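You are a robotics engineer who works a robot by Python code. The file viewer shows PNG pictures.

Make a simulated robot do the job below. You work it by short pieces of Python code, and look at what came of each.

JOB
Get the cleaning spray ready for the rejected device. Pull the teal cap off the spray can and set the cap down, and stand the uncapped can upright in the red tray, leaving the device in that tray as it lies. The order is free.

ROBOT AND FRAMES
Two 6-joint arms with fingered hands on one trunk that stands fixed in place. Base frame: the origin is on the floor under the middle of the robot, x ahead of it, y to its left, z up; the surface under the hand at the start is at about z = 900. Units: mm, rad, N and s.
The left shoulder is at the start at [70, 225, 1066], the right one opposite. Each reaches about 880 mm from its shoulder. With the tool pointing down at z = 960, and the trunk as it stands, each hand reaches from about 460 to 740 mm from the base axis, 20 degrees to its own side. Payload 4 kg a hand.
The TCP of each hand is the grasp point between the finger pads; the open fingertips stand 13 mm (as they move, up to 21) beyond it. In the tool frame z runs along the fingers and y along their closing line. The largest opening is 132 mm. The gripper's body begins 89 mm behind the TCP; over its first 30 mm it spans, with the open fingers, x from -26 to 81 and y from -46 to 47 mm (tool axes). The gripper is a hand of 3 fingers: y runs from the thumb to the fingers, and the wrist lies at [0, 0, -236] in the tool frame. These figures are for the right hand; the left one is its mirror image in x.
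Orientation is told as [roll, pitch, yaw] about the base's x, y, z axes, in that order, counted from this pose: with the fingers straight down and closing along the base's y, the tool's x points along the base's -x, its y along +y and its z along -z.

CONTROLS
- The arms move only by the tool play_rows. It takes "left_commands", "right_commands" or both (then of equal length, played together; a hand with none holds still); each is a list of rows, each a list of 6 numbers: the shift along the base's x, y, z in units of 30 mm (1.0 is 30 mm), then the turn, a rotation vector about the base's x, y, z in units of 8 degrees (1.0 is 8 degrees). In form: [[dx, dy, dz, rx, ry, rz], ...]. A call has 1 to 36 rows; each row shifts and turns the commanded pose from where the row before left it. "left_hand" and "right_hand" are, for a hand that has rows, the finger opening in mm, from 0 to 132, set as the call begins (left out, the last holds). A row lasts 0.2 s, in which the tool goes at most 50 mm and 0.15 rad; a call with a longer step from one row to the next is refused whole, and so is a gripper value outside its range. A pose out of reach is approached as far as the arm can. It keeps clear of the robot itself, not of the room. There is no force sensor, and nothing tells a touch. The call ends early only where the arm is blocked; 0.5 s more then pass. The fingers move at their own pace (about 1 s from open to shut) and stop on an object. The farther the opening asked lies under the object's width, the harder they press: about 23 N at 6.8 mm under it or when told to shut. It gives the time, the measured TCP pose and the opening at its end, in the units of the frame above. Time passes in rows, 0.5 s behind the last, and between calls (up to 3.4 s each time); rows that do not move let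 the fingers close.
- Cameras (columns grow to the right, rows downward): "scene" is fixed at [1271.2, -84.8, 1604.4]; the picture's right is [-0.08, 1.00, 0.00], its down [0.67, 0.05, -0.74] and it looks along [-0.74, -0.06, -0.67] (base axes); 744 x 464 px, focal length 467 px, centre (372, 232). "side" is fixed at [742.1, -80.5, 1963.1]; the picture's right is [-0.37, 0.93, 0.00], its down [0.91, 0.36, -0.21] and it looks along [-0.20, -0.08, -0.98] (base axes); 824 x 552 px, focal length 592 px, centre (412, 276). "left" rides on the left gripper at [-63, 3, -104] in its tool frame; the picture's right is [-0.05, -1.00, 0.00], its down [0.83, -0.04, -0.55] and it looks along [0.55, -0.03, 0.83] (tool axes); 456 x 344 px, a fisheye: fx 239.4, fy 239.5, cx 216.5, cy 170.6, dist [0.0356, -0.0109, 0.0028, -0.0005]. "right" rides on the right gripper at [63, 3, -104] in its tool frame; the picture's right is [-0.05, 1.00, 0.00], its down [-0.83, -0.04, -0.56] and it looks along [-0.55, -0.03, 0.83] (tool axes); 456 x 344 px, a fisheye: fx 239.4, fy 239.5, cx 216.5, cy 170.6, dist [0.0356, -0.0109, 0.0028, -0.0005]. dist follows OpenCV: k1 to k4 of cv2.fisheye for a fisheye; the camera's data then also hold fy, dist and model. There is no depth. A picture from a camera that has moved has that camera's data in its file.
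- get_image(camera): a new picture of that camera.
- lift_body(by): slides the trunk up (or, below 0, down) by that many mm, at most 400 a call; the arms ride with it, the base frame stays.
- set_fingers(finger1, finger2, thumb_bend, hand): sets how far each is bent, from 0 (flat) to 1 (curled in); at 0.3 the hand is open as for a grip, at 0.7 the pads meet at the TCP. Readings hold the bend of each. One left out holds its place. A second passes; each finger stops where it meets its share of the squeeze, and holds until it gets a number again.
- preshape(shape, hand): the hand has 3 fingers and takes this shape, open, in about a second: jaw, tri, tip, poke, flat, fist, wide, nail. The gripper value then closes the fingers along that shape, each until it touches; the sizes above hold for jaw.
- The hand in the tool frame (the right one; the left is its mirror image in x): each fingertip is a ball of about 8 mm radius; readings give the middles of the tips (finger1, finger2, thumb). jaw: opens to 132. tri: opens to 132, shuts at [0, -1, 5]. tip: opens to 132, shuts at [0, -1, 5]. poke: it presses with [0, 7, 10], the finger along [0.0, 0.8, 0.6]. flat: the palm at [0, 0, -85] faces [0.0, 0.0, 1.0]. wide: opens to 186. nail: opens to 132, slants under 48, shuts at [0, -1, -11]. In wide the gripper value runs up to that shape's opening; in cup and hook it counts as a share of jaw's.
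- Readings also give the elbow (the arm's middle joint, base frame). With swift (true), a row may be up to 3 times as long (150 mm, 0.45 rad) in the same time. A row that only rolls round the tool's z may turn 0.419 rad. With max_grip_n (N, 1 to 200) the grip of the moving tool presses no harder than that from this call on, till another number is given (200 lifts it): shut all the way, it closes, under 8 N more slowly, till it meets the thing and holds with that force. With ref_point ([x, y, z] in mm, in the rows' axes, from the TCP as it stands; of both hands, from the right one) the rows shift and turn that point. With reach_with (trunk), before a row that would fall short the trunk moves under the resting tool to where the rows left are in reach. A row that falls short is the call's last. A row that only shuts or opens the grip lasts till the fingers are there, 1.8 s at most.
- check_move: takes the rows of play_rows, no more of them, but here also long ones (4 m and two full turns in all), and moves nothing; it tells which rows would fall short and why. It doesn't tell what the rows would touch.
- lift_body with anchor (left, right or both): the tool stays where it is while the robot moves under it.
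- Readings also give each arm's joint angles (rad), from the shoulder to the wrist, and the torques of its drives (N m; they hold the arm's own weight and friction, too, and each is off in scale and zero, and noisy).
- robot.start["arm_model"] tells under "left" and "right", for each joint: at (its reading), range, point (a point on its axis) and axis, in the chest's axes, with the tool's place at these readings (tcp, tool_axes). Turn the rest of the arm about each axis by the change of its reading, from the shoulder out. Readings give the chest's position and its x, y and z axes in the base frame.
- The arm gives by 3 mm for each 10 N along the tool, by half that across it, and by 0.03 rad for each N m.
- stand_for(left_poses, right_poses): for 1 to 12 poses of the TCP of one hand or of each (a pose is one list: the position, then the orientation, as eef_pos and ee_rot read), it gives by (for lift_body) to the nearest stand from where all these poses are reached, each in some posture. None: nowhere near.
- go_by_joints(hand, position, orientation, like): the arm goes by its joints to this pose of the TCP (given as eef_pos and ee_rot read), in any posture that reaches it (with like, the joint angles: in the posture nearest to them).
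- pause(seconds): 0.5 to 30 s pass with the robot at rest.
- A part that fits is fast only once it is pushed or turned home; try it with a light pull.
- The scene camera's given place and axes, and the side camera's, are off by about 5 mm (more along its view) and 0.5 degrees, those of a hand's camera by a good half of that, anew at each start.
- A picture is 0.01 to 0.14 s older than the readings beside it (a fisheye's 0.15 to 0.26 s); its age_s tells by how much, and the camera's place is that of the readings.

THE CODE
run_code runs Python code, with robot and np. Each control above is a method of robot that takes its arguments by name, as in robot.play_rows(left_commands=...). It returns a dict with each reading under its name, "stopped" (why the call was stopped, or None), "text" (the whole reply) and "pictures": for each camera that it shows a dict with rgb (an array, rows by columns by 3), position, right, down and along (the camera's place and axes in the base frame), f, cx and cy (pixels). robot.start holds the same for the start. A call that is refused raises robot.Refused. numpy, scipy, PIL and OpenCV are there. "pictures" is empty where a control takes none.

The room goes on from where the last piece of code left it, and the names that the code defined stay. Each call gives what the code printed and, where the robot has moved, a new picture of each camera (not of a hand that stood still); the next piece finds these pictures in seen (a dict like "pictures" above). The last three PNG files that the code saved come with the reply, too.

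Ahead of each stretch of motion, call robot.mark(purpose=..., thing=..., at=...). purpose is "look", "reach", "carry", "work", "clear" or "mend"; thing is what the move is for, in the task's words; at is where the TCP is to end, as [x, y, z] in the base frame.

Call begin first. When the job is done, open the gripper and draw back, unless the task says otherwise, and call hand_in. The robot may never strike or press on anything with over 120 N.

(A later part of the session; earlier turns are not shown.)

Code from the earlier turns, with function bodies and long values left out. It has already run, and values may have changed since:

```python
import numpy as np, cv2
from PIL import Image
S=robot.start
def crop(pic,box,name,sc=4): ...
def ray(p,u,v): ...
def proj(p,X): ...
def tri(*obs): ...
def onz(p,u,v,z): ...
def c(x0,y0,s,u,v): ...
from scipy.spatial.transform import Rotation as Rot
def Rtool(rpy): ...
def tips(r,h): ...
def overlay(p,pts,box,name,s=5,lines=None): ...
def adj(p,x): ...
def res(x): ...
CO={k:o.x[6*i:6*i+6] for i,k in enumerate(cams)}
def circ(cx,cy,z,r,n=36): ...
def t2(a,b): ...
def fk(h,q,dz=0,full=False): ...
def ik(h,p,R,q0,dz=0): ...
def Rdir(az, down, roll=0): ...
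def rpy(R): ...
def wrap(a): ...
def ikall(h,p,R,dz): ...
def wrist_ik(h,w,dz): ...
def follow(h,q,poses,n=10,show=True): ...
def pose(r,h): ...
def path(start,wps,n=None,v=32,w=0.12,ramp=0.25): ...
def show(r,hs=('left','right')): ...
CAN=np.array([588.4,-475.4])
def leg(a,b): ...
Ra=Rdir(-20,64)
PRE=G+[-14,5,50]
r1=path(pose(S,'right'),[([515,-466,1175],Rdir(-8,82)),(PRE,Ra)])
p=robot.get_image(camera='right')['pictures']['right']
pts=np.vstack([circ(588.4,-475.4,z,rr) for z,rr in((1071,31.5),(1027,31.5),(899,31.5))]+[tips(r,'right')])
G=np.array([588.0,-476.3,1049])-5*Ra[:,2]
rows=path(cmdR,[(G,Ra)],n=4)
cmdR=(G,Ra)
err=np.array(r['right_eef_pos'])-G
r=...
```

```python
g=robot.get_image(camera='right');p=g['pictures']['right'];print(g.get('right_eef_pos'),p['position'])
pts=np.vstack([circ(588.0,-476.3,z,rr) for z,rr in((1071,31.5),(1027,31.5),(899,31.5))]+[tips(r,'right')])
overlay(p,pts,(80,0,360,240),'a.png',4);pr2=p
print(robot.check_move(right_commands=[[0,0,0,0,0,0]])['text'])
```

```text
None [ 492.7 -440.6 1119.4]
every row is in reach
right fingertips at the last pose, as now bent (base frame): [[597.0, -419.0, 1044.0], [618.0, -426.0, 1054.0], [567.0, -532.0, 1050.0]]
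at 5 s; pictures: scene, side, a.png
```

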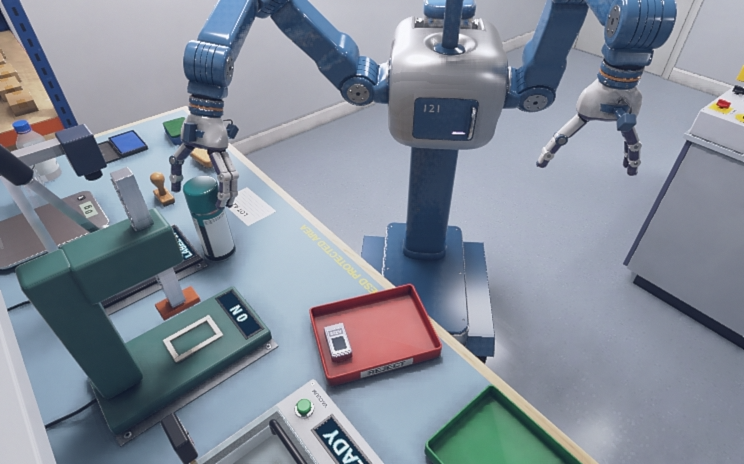

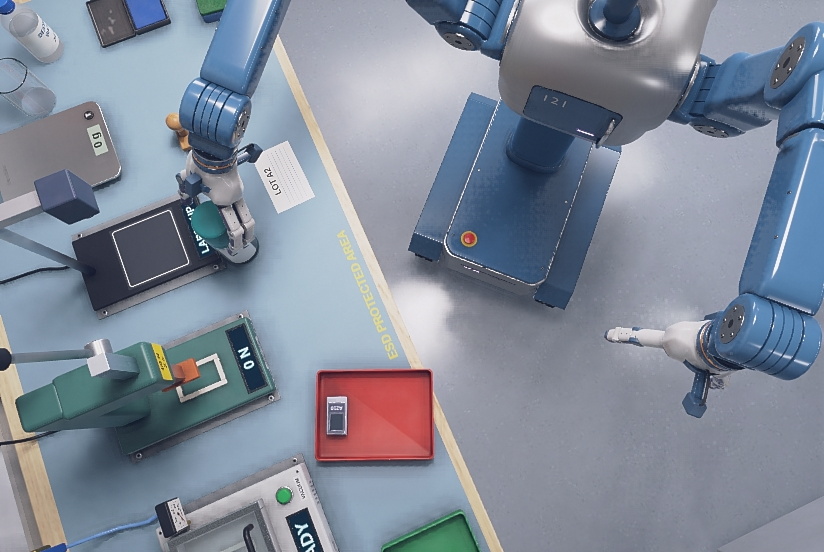

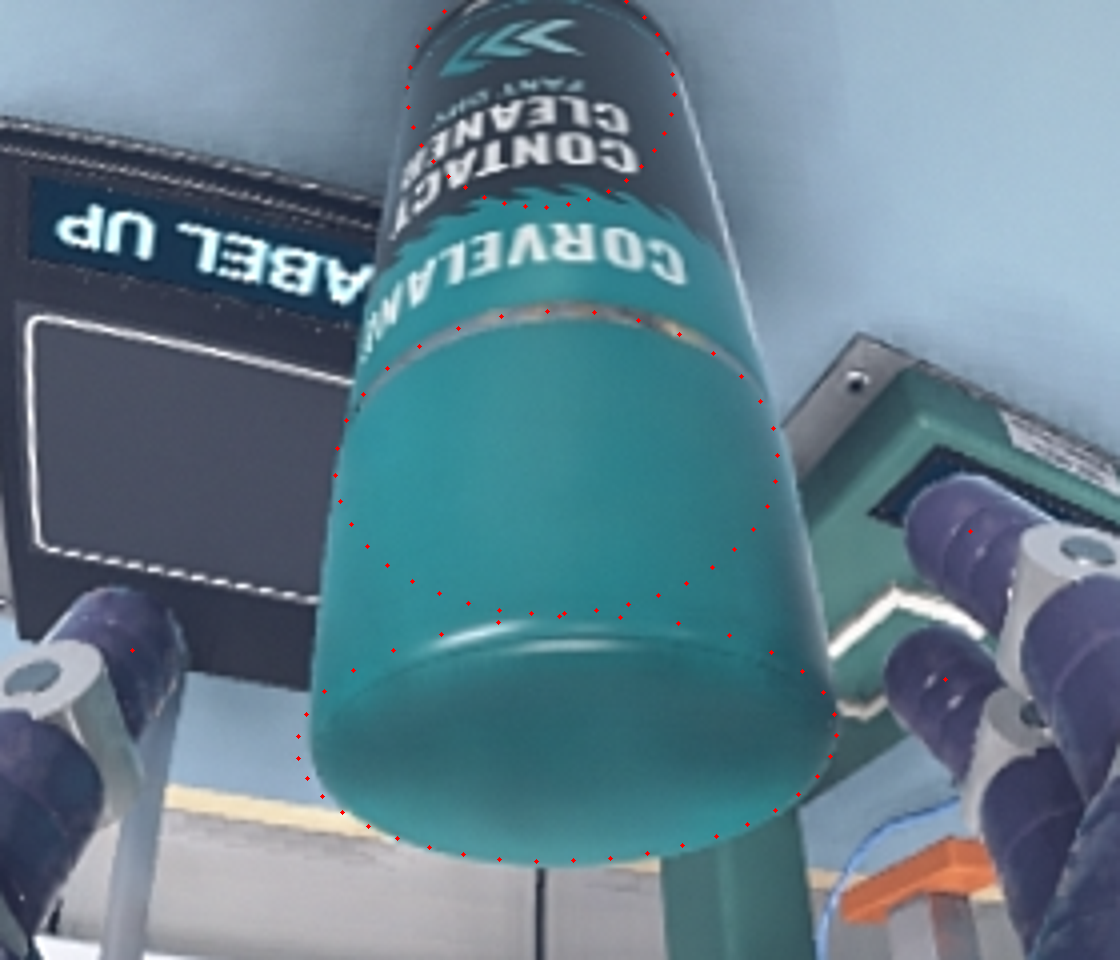

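```python
d=np.array([-1.4,2.8,0.5])
r=robot.play_rows(right_commands=[leg([0,0,0],d),[0]*6,[0]*6],right_hand=0);cmdR=(cmdR[0]+d,Ra)
show(r,['right']);print(tips(r,'right'),r['right_bend'])
```

```text
t 6.4 stopped None
right [585.5, -473.7, 1055.4] [0.002, -0.453, -0.347] w 79.8 tips [[12.4, 45.6, 4.8], [-11.4, 46.3, 5.1], [0.7, -50.4, 4.0]] 
   q [2.95, 0.653, 0.0, 1.569, -0.834, -0.942, -1.148] tq [6.87, -9.45, -0.74, -6.02, -0.17, 0.63, -0.02]
[[ 592.464 -427.718 1045.739]
 [ 612.949 -434.381 1055.887]
 [ 569.459 -521.485 1051.406]] [0.47, 0.47, 0.44]
at 6 s; pictures: scene, right, side
```

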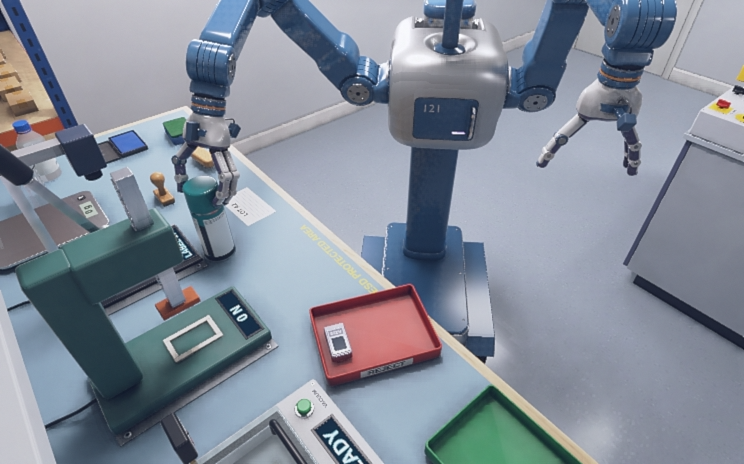

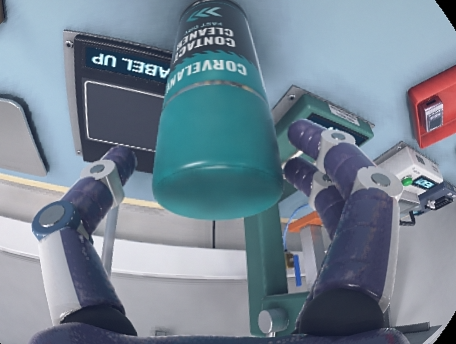

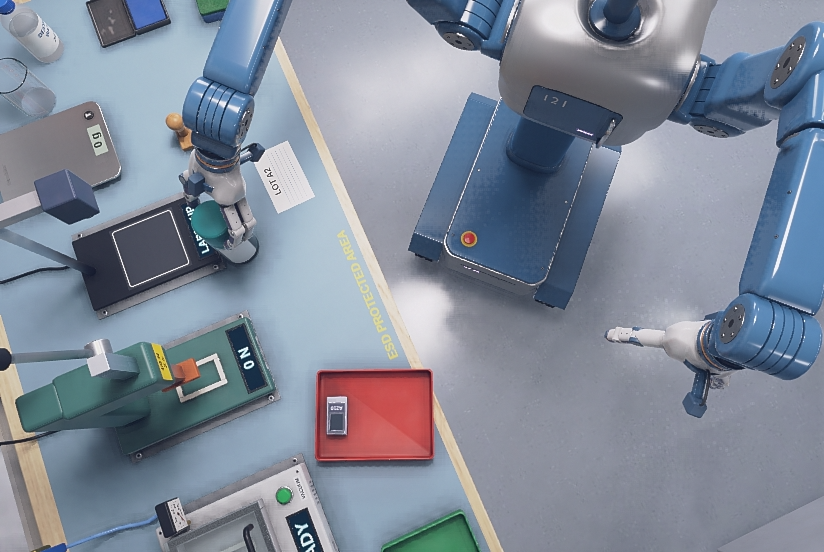

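```python
r=robot.play_rows(right_commands=[[0]*6],right_hand=0)
show(r,['right']);print(tips(r,'right'),r['right_bend']);print(r['text'])
```

```text
t 8.5 stopped None
right [585.7, -473.5, 1055.0] [0.002, -0.451, -0.347] w 57.5 tips [[11.8, 37.6, 5.1], [-12.3, 38.0, 5.2], [0.5, -36.8, 3.5]] 
   q [2.95, 0.651, 0.0, 1.567, -0.833, -0.942, -1.15] tq [6.47, -10.06, -0.48, -7.18, -0.1, 0.55, 0.0]
[[ 590.563 -435.265 1045.334]
 [ 611.137 -442.279 1055.749]
 [ 574.229 -508.477 1051.566]] [0.52, 0.52, 0.53]
time_s: 8.5
left_eef_pos: [547.9, 223.8, 1136.7]
left_ee_rot: [-0.001, 0.005, 0.002]
left_width: 132.0
left_shape: jaw
left_bend: [0.3, 0.3, 0.3]
left_fingertips: [[-11.9, 73.4, 5.1], [12.4, 73.3, 4.7], [0.4, -74.2, 4.3]]
left_joint angles: [2.808, 0.0, 0.0, 1.262, 0.0, -1.531, 1.571]
left_joint torques: [8.98, 0.82, -1.0, -4.71, 0.02, 0.04, -0.06]
left_elbow: [203.7, 226.8, 1358.0]
right_eef_pos: [585.7, -473.5, 1055.0]
right_ee_rot: [0.002, -0.451, -0.347]
right_width: 57.5
right_shape: jaw
right_bend: [0.52, 0.52, 0.53]
right_fingertips: [[11.8, 37.6, 5.1], [-12.3, 38.0, 5.2], [0.5, -36.8, 3.5]]
right_joint angles: [2.95, 0.651, 0.0, 1.567, -0.833, -0.942, -1.15]
right_joint torques: [6.47, -10.06, -0.48, -7.18, -0.1, 0.55, 0.0]
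right_elbow: [149.0, -422.0, 1312.2]
right joints allow a turn about the tool's z of: [4.189, -1.745]
trunk travel left (down, up): [-599.0, 241.0]
chest position: [20.4, -0.4, 1065.5]
chest axes: [[0.9998, 0.0, -0.0192], [0.0, 1.0, 0.0001], [0.0192, -0.0001, 0.9998]]
at 9 s; pictures: scene, right, side
```

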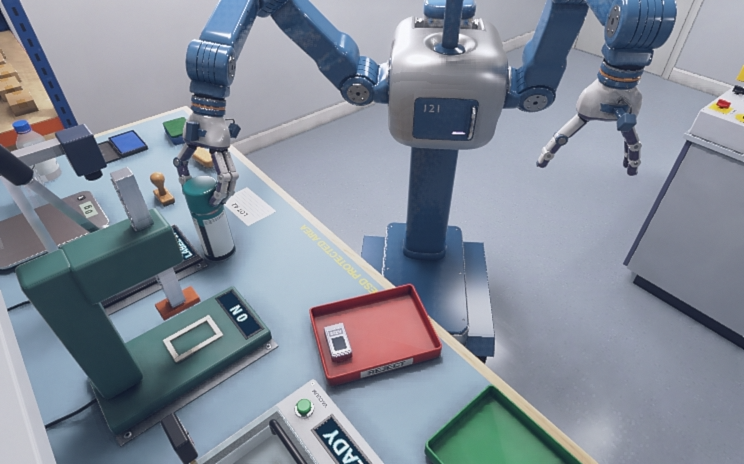

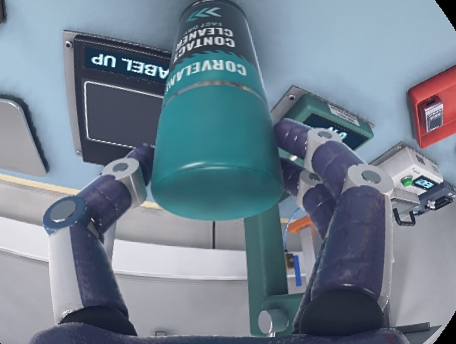

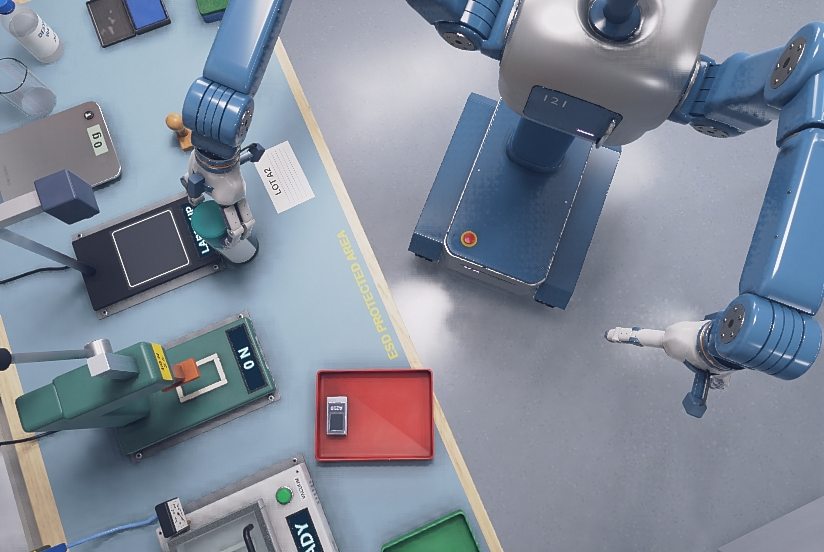

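```python
pg={k:robot.get_image(camera=k)['pictures'][k] for k in('right','scene','side')}
rg=r
robot.mark(purpose='carry',thing='spray can',at=[710,-114,1096])
r=robot.play_rows(right_commands=[[0,0,.15,0,0,0],[0,0,.2,0,0,0]]);cmdR=(cmdR[0]+[0,0,10.5],Ra)
show(r,['right'])
pn={k:robot.get_image(camera=k)['pictures'][k] for k in('right','scene')}
def pair(ps,box,name,s):
    ims=[np.array(Image.fromarray(p['rgb']).crop(box).resize(((box[2]-box[0])*s,(box[3]-box[1])*s),Image.BICUBIC)) for p in ps]
    Image.fromarray(np.hstack(ims)).save(name)
pair([pg['right'],pn['right']],(130,0,310,230),'a.png',4);pair([pg['scene'],pn['scene']],(165,150,255,270),'b.png',7)
```

```text
t 9.4 stopped None
right [585.3, -474.1, 1064.4] [0.002, -0.451, -0.347] w 57.5 tips [[11.8, 37.6, 5.1], [-12.3, 38.0, 5.2], [0.5, -36.8, 3.5]] 
   q [2.96, 0.637, 0.0, 1.553, -0.812, -0.962, -1.164] tq [7.72, -11.25, -1.18, -7.32, -0.26, 0.75, 0.02]
at 9 s; pictures: scene, right, side, a.png, b.png
```

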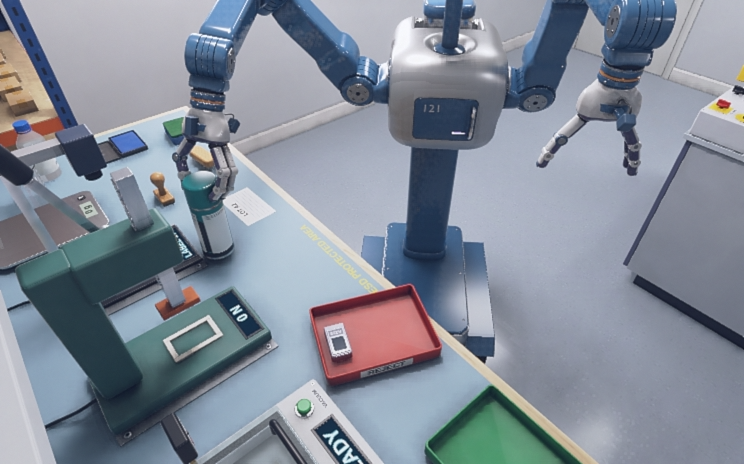

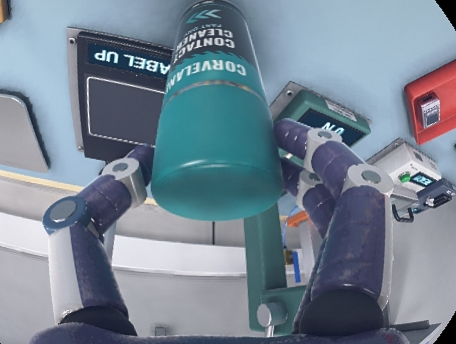

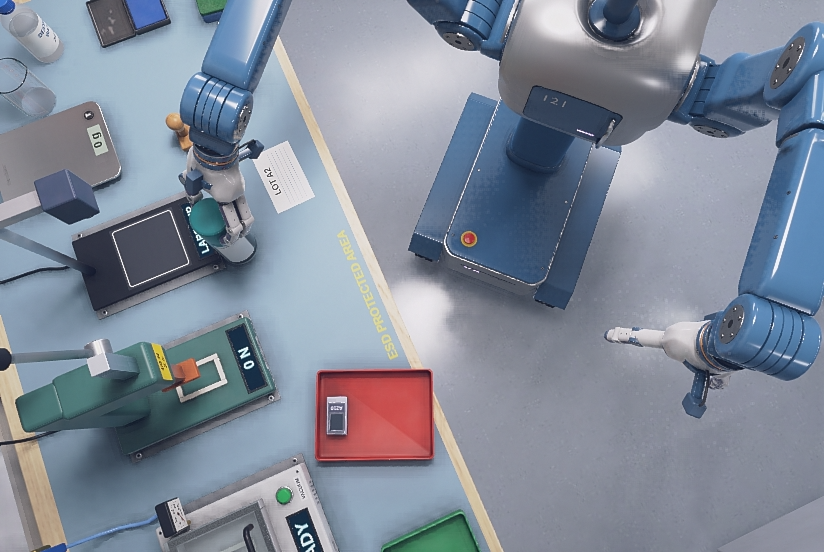

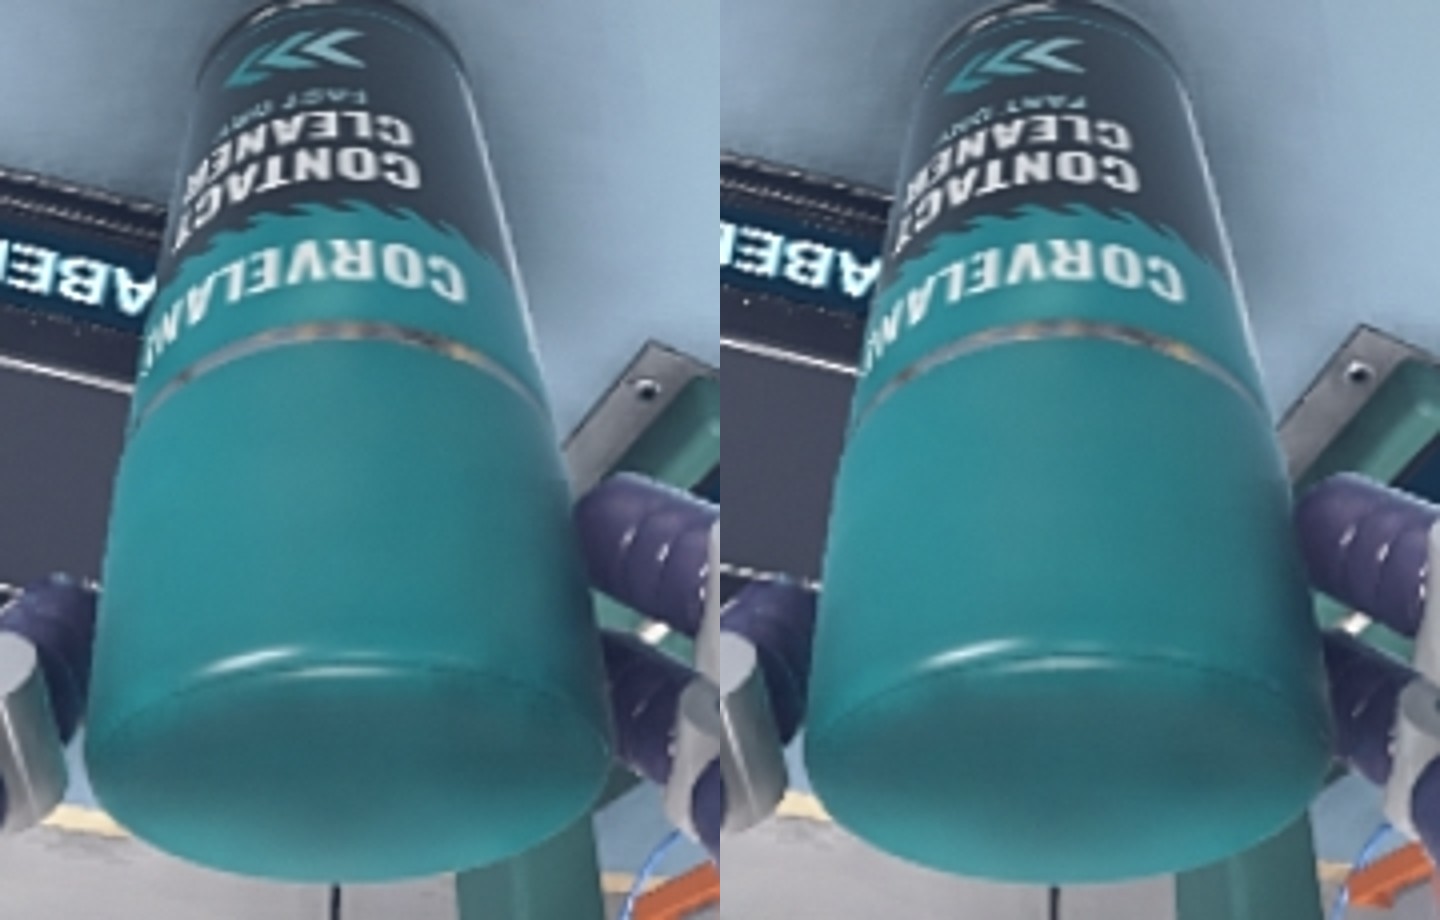

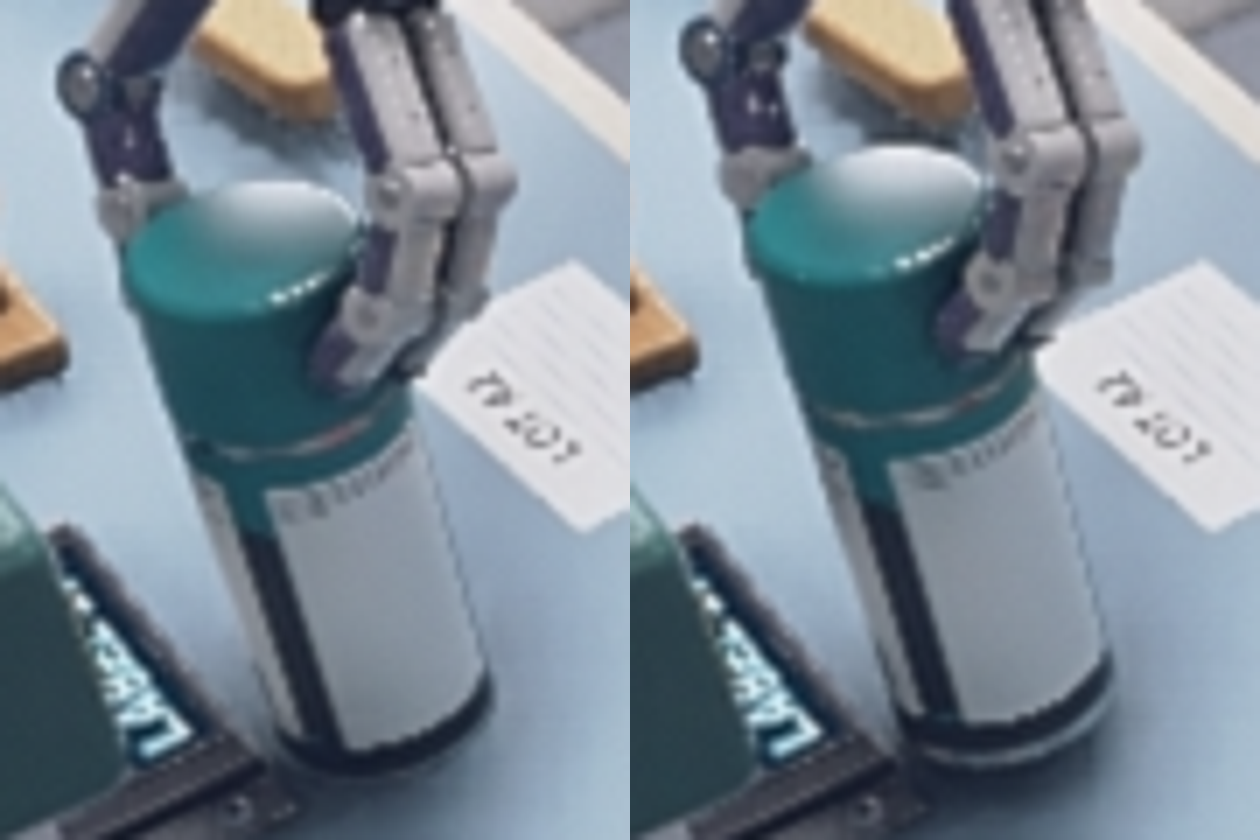

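```python
Rb=Rdir(-5,64);RL=Rdir(-71,12);zL=RL[:,2]
off=np.array([2.5,-2.1,0]);offb=Rot.from_euler('z',15,degrees=True).apply(off)
H=np.array([710,-114.]);HR=np.r_[H,1097.5]-offb
HL=np.r_[H,1013]+0*zL;PL=HL-75*zL
cmdL=(np.array(S['left_eef_pos']),Rtool(S['left_ee_rot']))
N=20
rr=path(cmdR,[([600,-420,1078],Rdir(-18,64)),([645,-285,1096],Rdir(-12,64)),(HR,Rb)],n=N,ramp=.3)
rl=path(cmdL,[(PL,RL)],n=N)
print(np.abs(rr).max(0),np.abs(rl).max(0))
ck=robot.check_move(left_commands=rl+[leg(PL,HL)]+[[0]*6],right_commands=rr+[[0]*6,leg([0,0,0],[0,0,58])])['text'];print(ck)
if 'fall short' not in ck:
    robot.mark(purpose='carry',thing='spray can',at=[float(x) for x in HR])
    r=robot.play_rows(left_commands=rl,right_commands=rr,left_hand=110)
    cmdR=(HR,Rb);cmdL=(PL,RL);show(r);print(HR,rpy(Rb),PL,rpy(RL))
```

```text
[0.308 0.86  0.152 0.    0.    0.148] [0.306 0.599 0.243 0.399 0.562 0.493]
every row is in reach
left fingertips at the last pose, as now bent (base frame): [[780.0, -97.0, 1024.0], [778.0, -92.0, 1000.0], [638.0, -143.0, 1012.0]]
right fingertips at the last pose, as now bent (base frame): [[702.0, -74.0, 1146.0], [723.0, -76.0, 1156.0], [705.0, -150.0, 1152.0]]
t 14.6 stopped None
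left [683.2, -45.6, 1028.1] [0.006, -1.361, -1.24] w 109.2 tips [[-12.2, 62.8, 5.5], [12.0, 63.1, 5.0], [-0.7, -63.1, 4.1]] 
   q [2.339, -0.133, 0.0, 1.452, 1.758, -1.162, -0.681] tq [11.84, 2.95, -1.11, -4.74, 0.68, -0.41, -0.09]
right [707.1, -113.5, 1096.4] [-0.007, -0.448, -0.087] w 57.4 tips [[11.8, 37.6, 5.1], [-12.3, 38.0, 5.2], [-0.4, -36.2, 4.7]] 
   q [2.578, -0.246, 0.0, 1.065, 0.094, -1.044, -1.328] tq [12.03, 1.67, -1.29, -8.5, -0.28, 0.85, 0.06]
[ 707.042 -112.619 1097.5  ] [-0.    -0.454 -0.087] [ 686.116  -44.636 1028.593] [-0.    -1.361 -1.239]
at 15 s; pictures: scene, right, left, side
```

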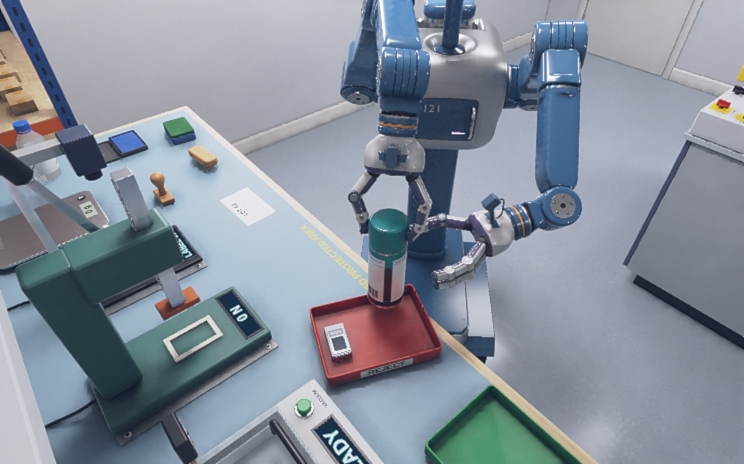

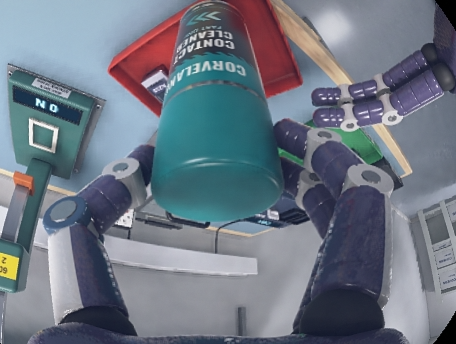

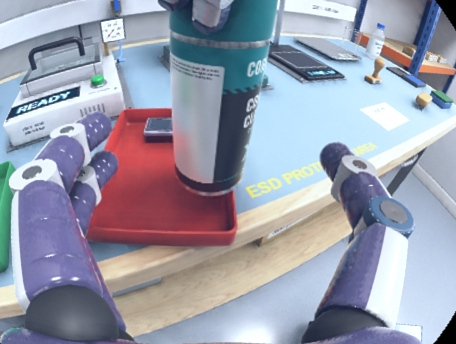

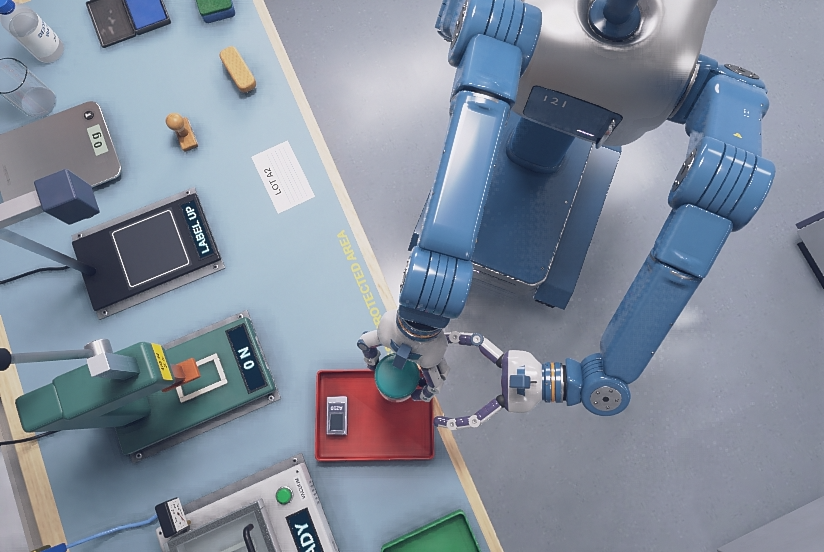

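```python
def pics(keys=('scene','side','left','right')):
    o={k:robot.get_image(camera=k)['pictures'][k] for k in keys}
    if 'scene' in o:o['scene']=adj(o['scene'],CO['sc'])
    if 'side' in o:o['side']=adj(o['side'],CO['sd'])
    return o
p=pics();ph=p
cx,cy=np.array(r['right_eef_pos'][:2])+offb[:2];zb=r['right_eef_pos'][2]-156;print(cx,cy,zb)
pts=np.vstack([circ(cx,cy,zb+z,31.5) for z in(0,128,172)]+[tips(r,'left')])
overlay(p['scene'],pts,(330,110,560,330),'a.png',5);overlay(p['left'],pts,(60,0,400,260),'b.png',3);overlay(p['side'],pts,(340,290,600,450),'c.png',5)
```

```text
710.058334560438 -114.88139662245074 940.4000000000001
at 15 s; pictures: a.png, b.png, c.png
```

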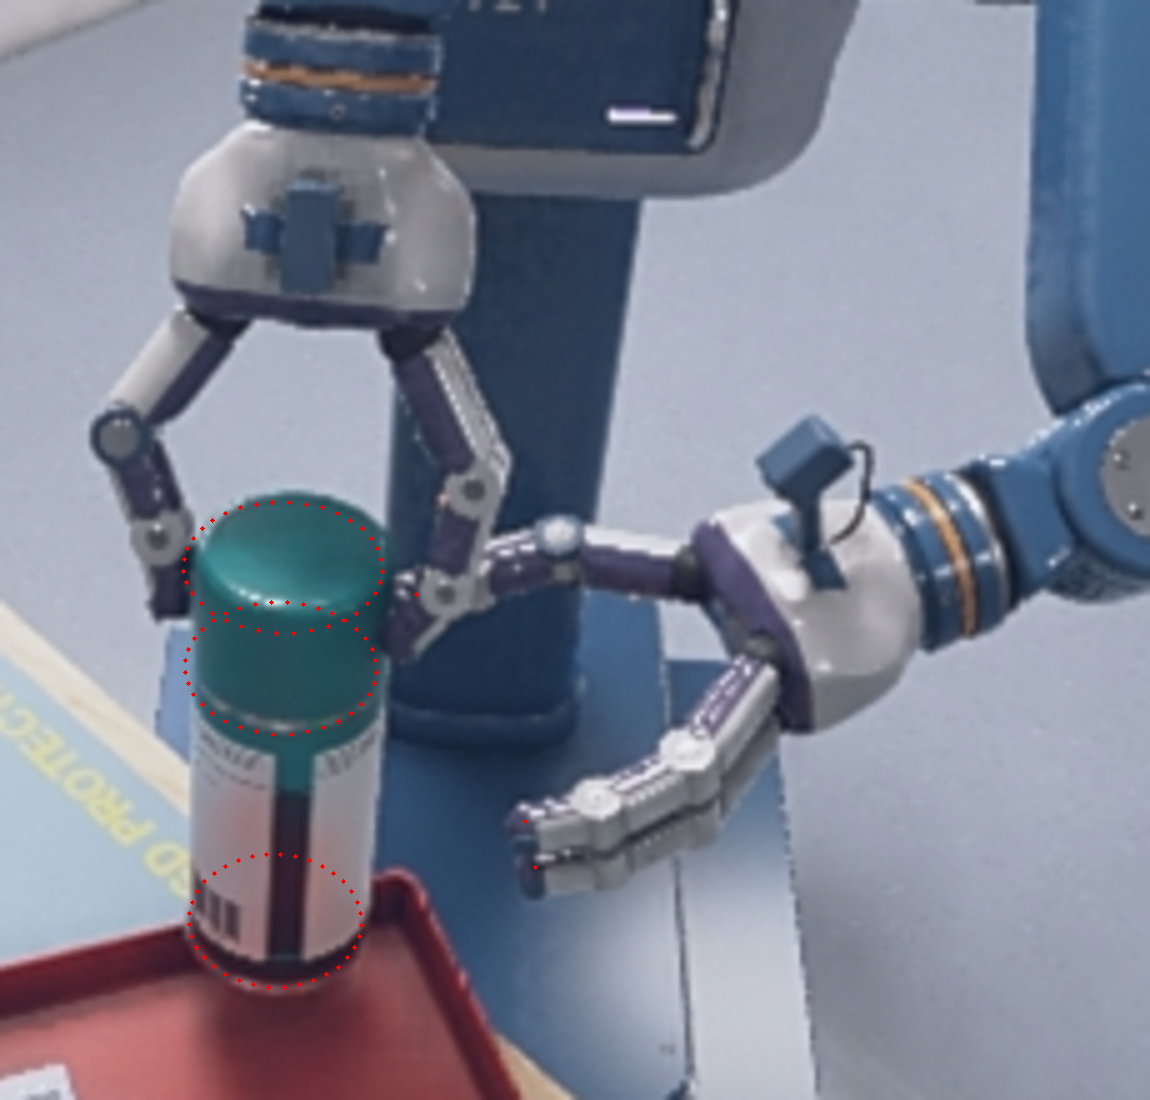

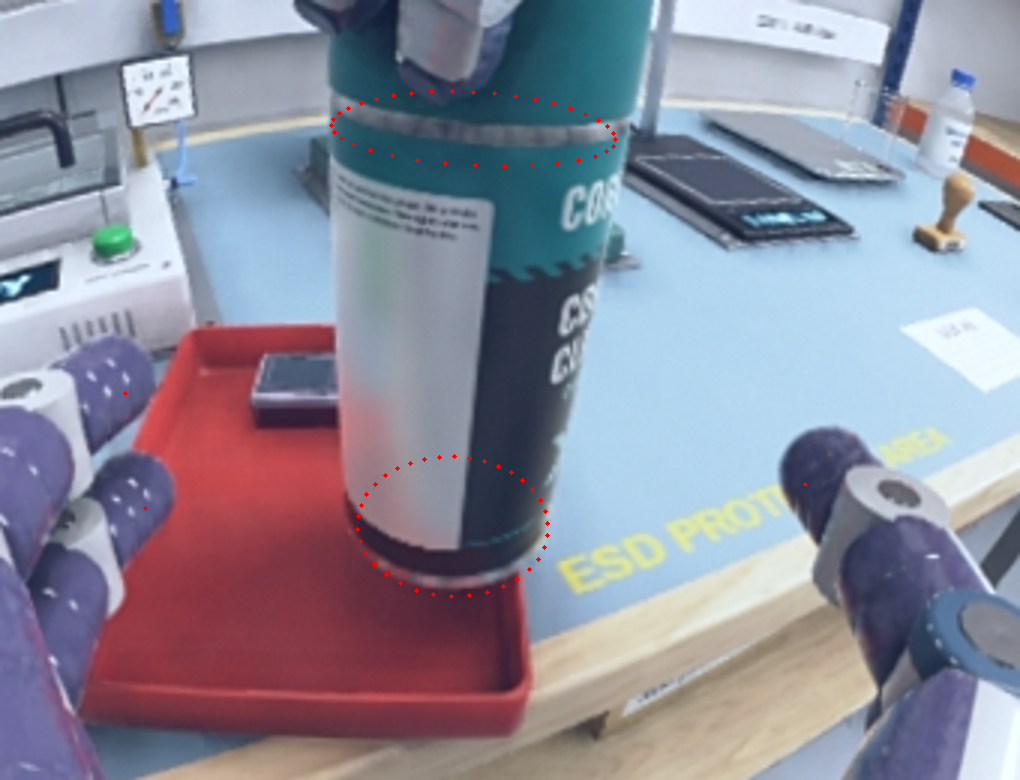

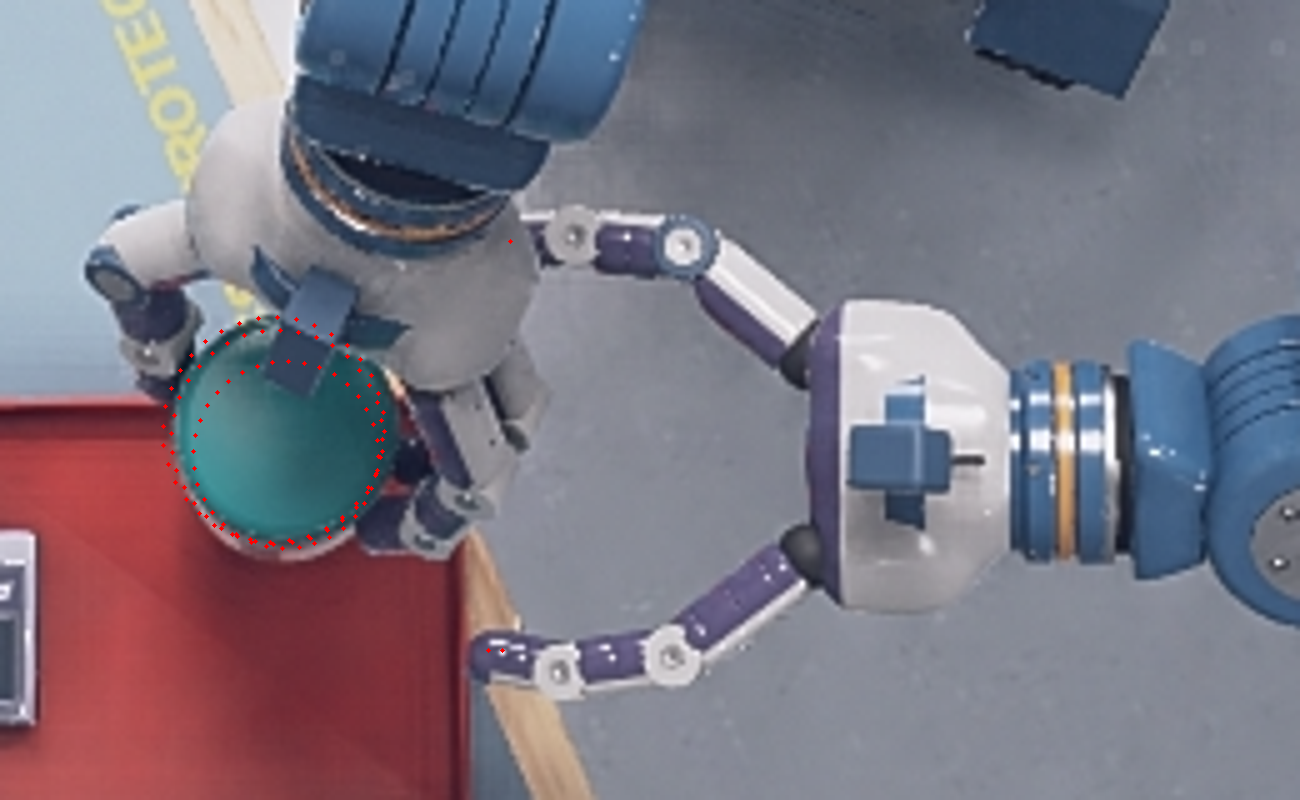

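```python
zh=np.r_[zL[:2],0]/np.linalg.norm(zL[:2])
HL=np.array([710.5,-113,1007])-3*zh
pm=np.array(r['left_eef_pos'])+[0.7,0.3,0]
rl=path((pm,RL),[(HL,RL)],n=6,ramp=.35)
print(HL,robot.check_move(left_commands=rl)['text'])
robot.mark(purpose='reach',thing='spray can',at=[float(x) for x in HL])
r=robot.play_rows(left_commands=rl,left_hand=92);cmdL=(cmdL[0]+HL-pm,RL);show(r)
p=pics()
pts=np.vstack([circ(710.5,-113,zb+z,31.5) for z in(0,128,172)]+[tips(r,'left')])
overlay(p['scene'],pts,(330,130,530,330),'a.png',5);overlay(p['side'],pts,(340,290,560,450),'c.png',5)
```

```text
[ 709.523 -110.163 1007.   ] every row is in reach
left fingertips at the last pose, as now bent (base frame): [[771.0, -96.0, 1018.0], [770.0, -92.0, 995.0], [650.0, -135.0, 1006.0]]
t 16.4 stopped None
left [706.3, -110.5, 1009.1] [-0.007, -1.365, -1.236] w 91.6 tips [[-11.6, 53.7, 4.8], [11.7, 53.7, 5.4], [-0.7, -55.9, 4.1]] 
   q [2.211, -0.262, 0.0, 1.253, 1.847, -1.107, -0.613] tq [13.29, 5.84, -1.92, -4.65, 0.67, -0.31, -0.19]
right [706.7, -112.3, 1096.1] [-0.008, -0.45, -0.088] w 57.4 tips [[11.8, 37.6, 5.1], [-12.3, 38.0, 5.2], [-0.4, -36.2, 4.7]] 
   q [2.578, -0.248, 0.0, 1.065, 0.096, -1.044, -1.328] tq [11.48, 1.99, -0.86, -9.12, -0.18, 0.76, 0.11]
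at 16 s; pictures: scene, left, side, a.png, c.png
```

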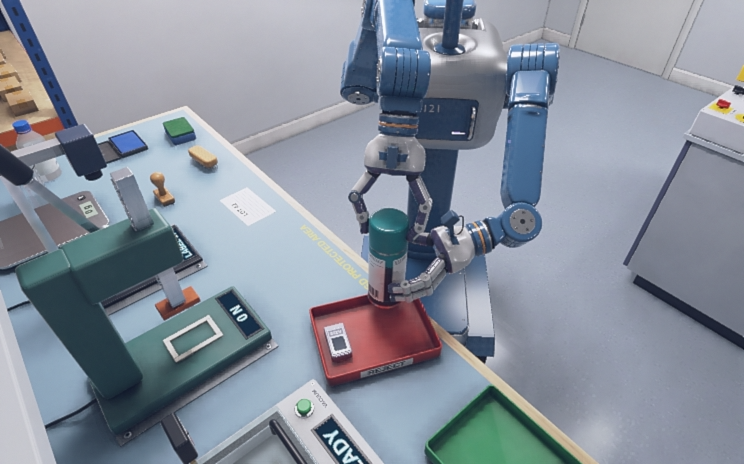

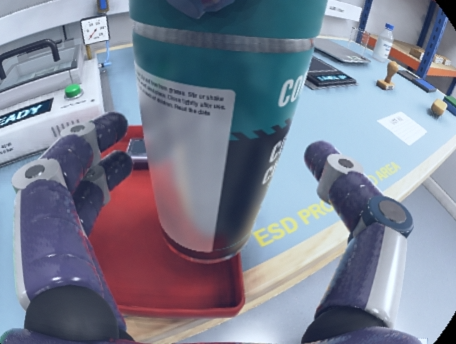

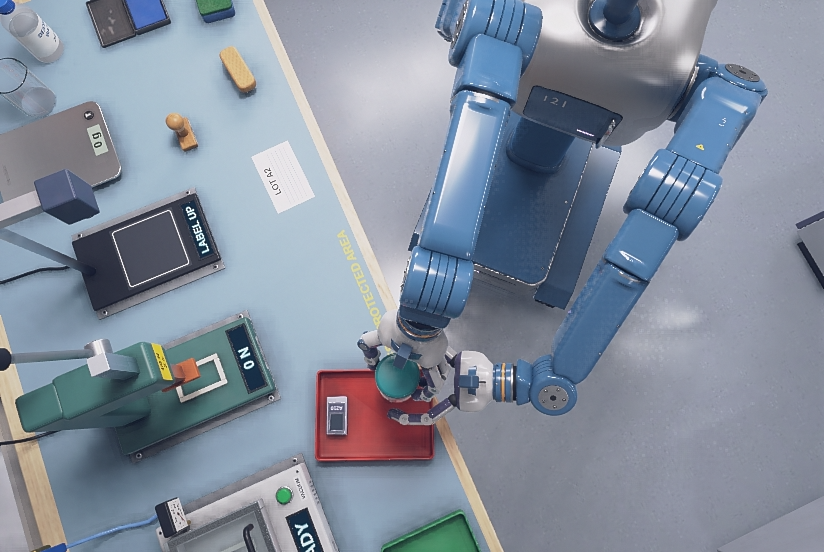

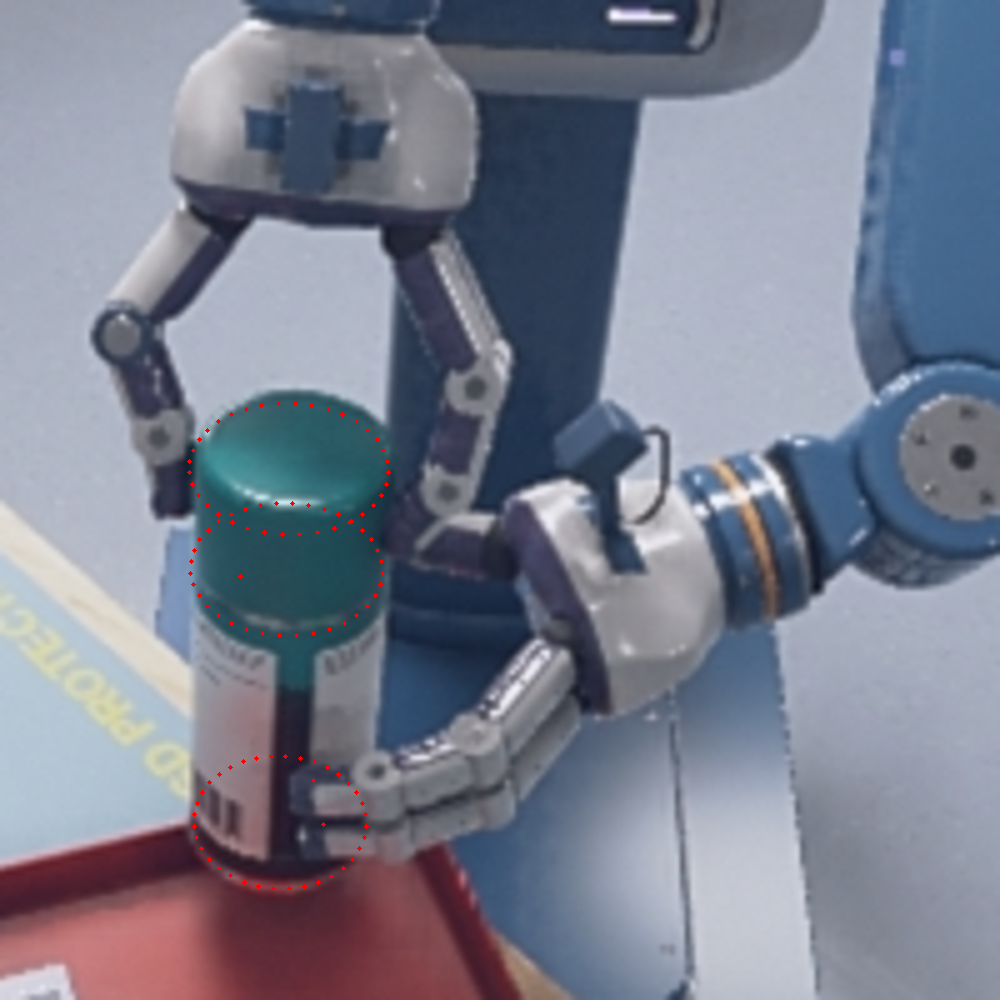

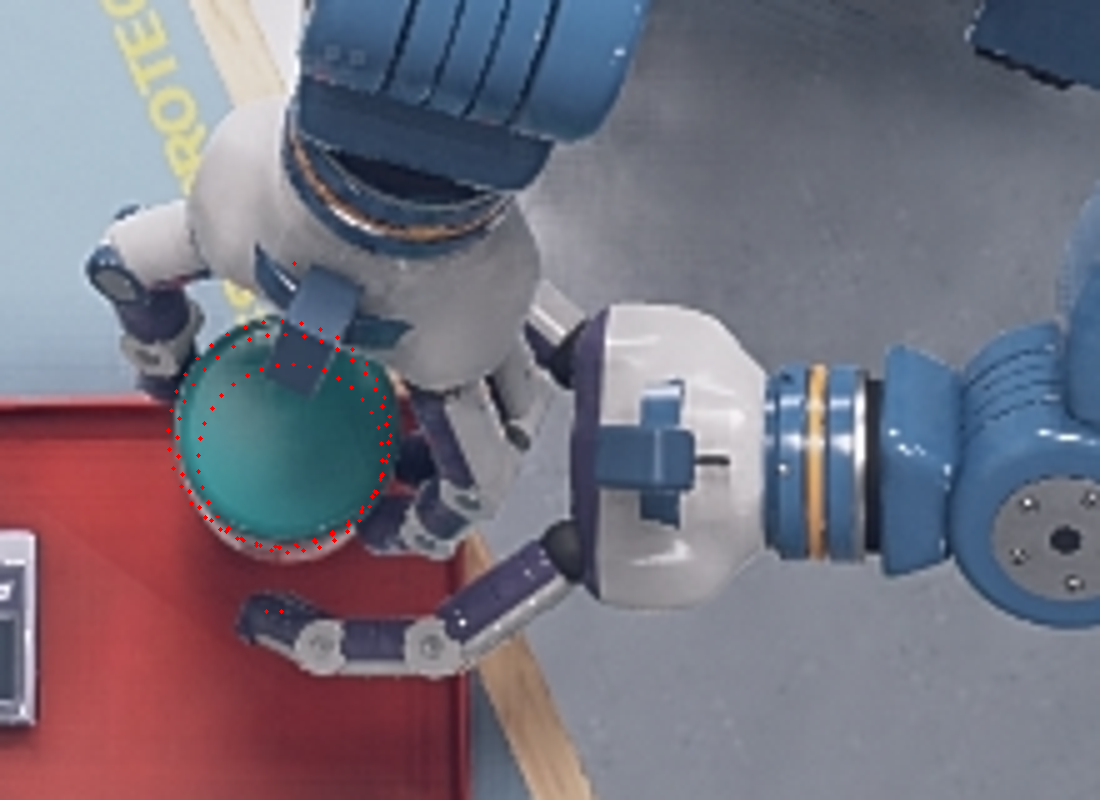

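```python
r=robot.play_rows(left_commands=[[0]*6],left_hand=0);show(r);print(r['left_bend'])
```

```text
t 18.4 stopped None
left [706.5, -110.2, 1009.2] [-0.007, -1.365, -1.234] w 59.0 tips [[-12.3, 37.2, 4.9], [11.8, 37.0, 5.2], [-0.1, -40.4, 3.5]] 
   q [2.211, -0.26, 0.0, 1.251, 1.847, -1.107, -0.613] tq [12.25, 4.62, -1.47, -4.38, 0.55, -0.56, -0.19]
right [706.4, -112.4, 1096.1] [-0.006, -0.448, -0.088] w 57.4 tips [[11.8, 37.6, 5.1], [-12.3, 38.0, 5.2], [0.4, -36.4, 4.4]] 
   q [2.578, -0.246, 0.0, 1.063, 0.094, -1.047, -1.328] tq [12.52, 2.4, -0.36, -9.6, -0.16, 0.92, 0.03]
[0.53, 0.53, 0.52]
at 18 s; pictures: scene, left, side
```

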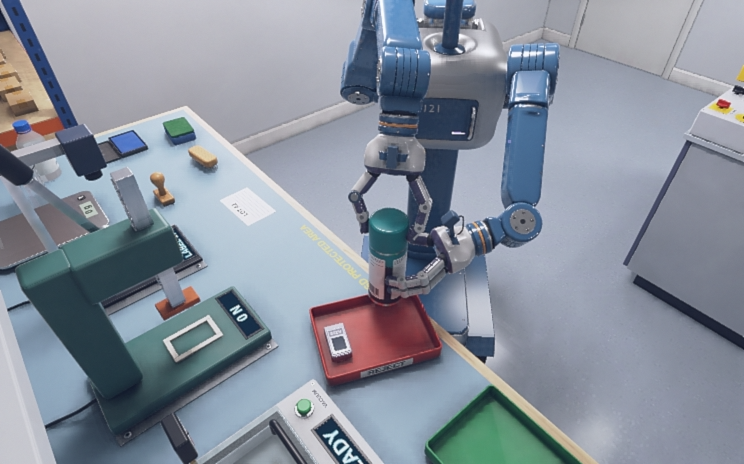

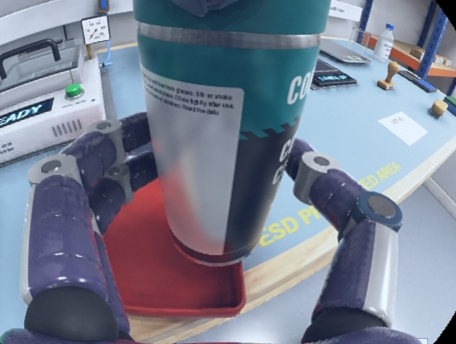

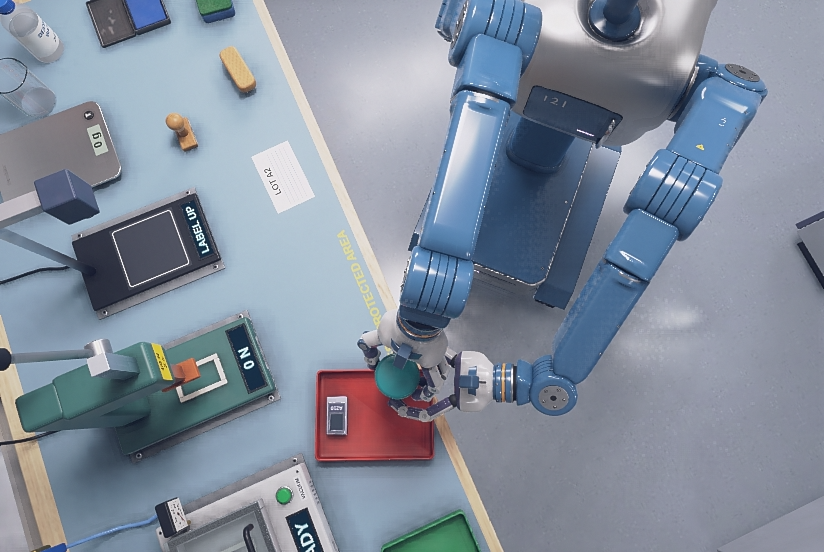

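```python
pb=pics()
robot.mark(purpose='work',thing='teal cap',at=[707,-112.5,1154])
dz=[2,3,4,4.5,4.5]
r=robot.play_rows(right_commands=[[0,0,z/30,0,0,0] for z in dz]);cmdR=(cmdR[0]+[0,0,sum(dz)],Rb);show(r)
p=pics()
pair([pb['scene'],p['scene']],(340,170,460,320),'a.png',6);pair([pb['right'],p['right']],(100,0,340,240),'b.png',3);pair([pb['left'],p['left']],(100,0,360,280),'c.png',3)
```

```text
t 19.6 stopped None
left [707.2, -110.2, 1007.4] [-0.007, -1.365, -1.234] w 58.8 tips [[-12.3, 37.2, 4.9], [11.5, 36.2, 5.3], [-0.1, -40.4, 3.5]] 
   q [2.211, -0.26, 0.0, 1.253, 1.847, -1.105, -0.614] tq [13.91, 5.01, -1.72, -5.34, 1.13, -0.64, -0.06]
right [707.1, -112.1, 1116.1] [-0.005, -0.45, -0.085] w 57.3 tips [[11.8, 37.6, 5.1], [-12.3, 38.0, 5.2], [0.4, -36.4, 4.4]] 
   q [2.571, -0.239, 0.0, 0.997, 0.086, -1.105, -1.325] tq [10.58, 2.63, -0.67, -8.06, -0.18, 0.57, 0.0]
at 20 s; pictures: scene, right, side, a.png, b.png, c.png
```

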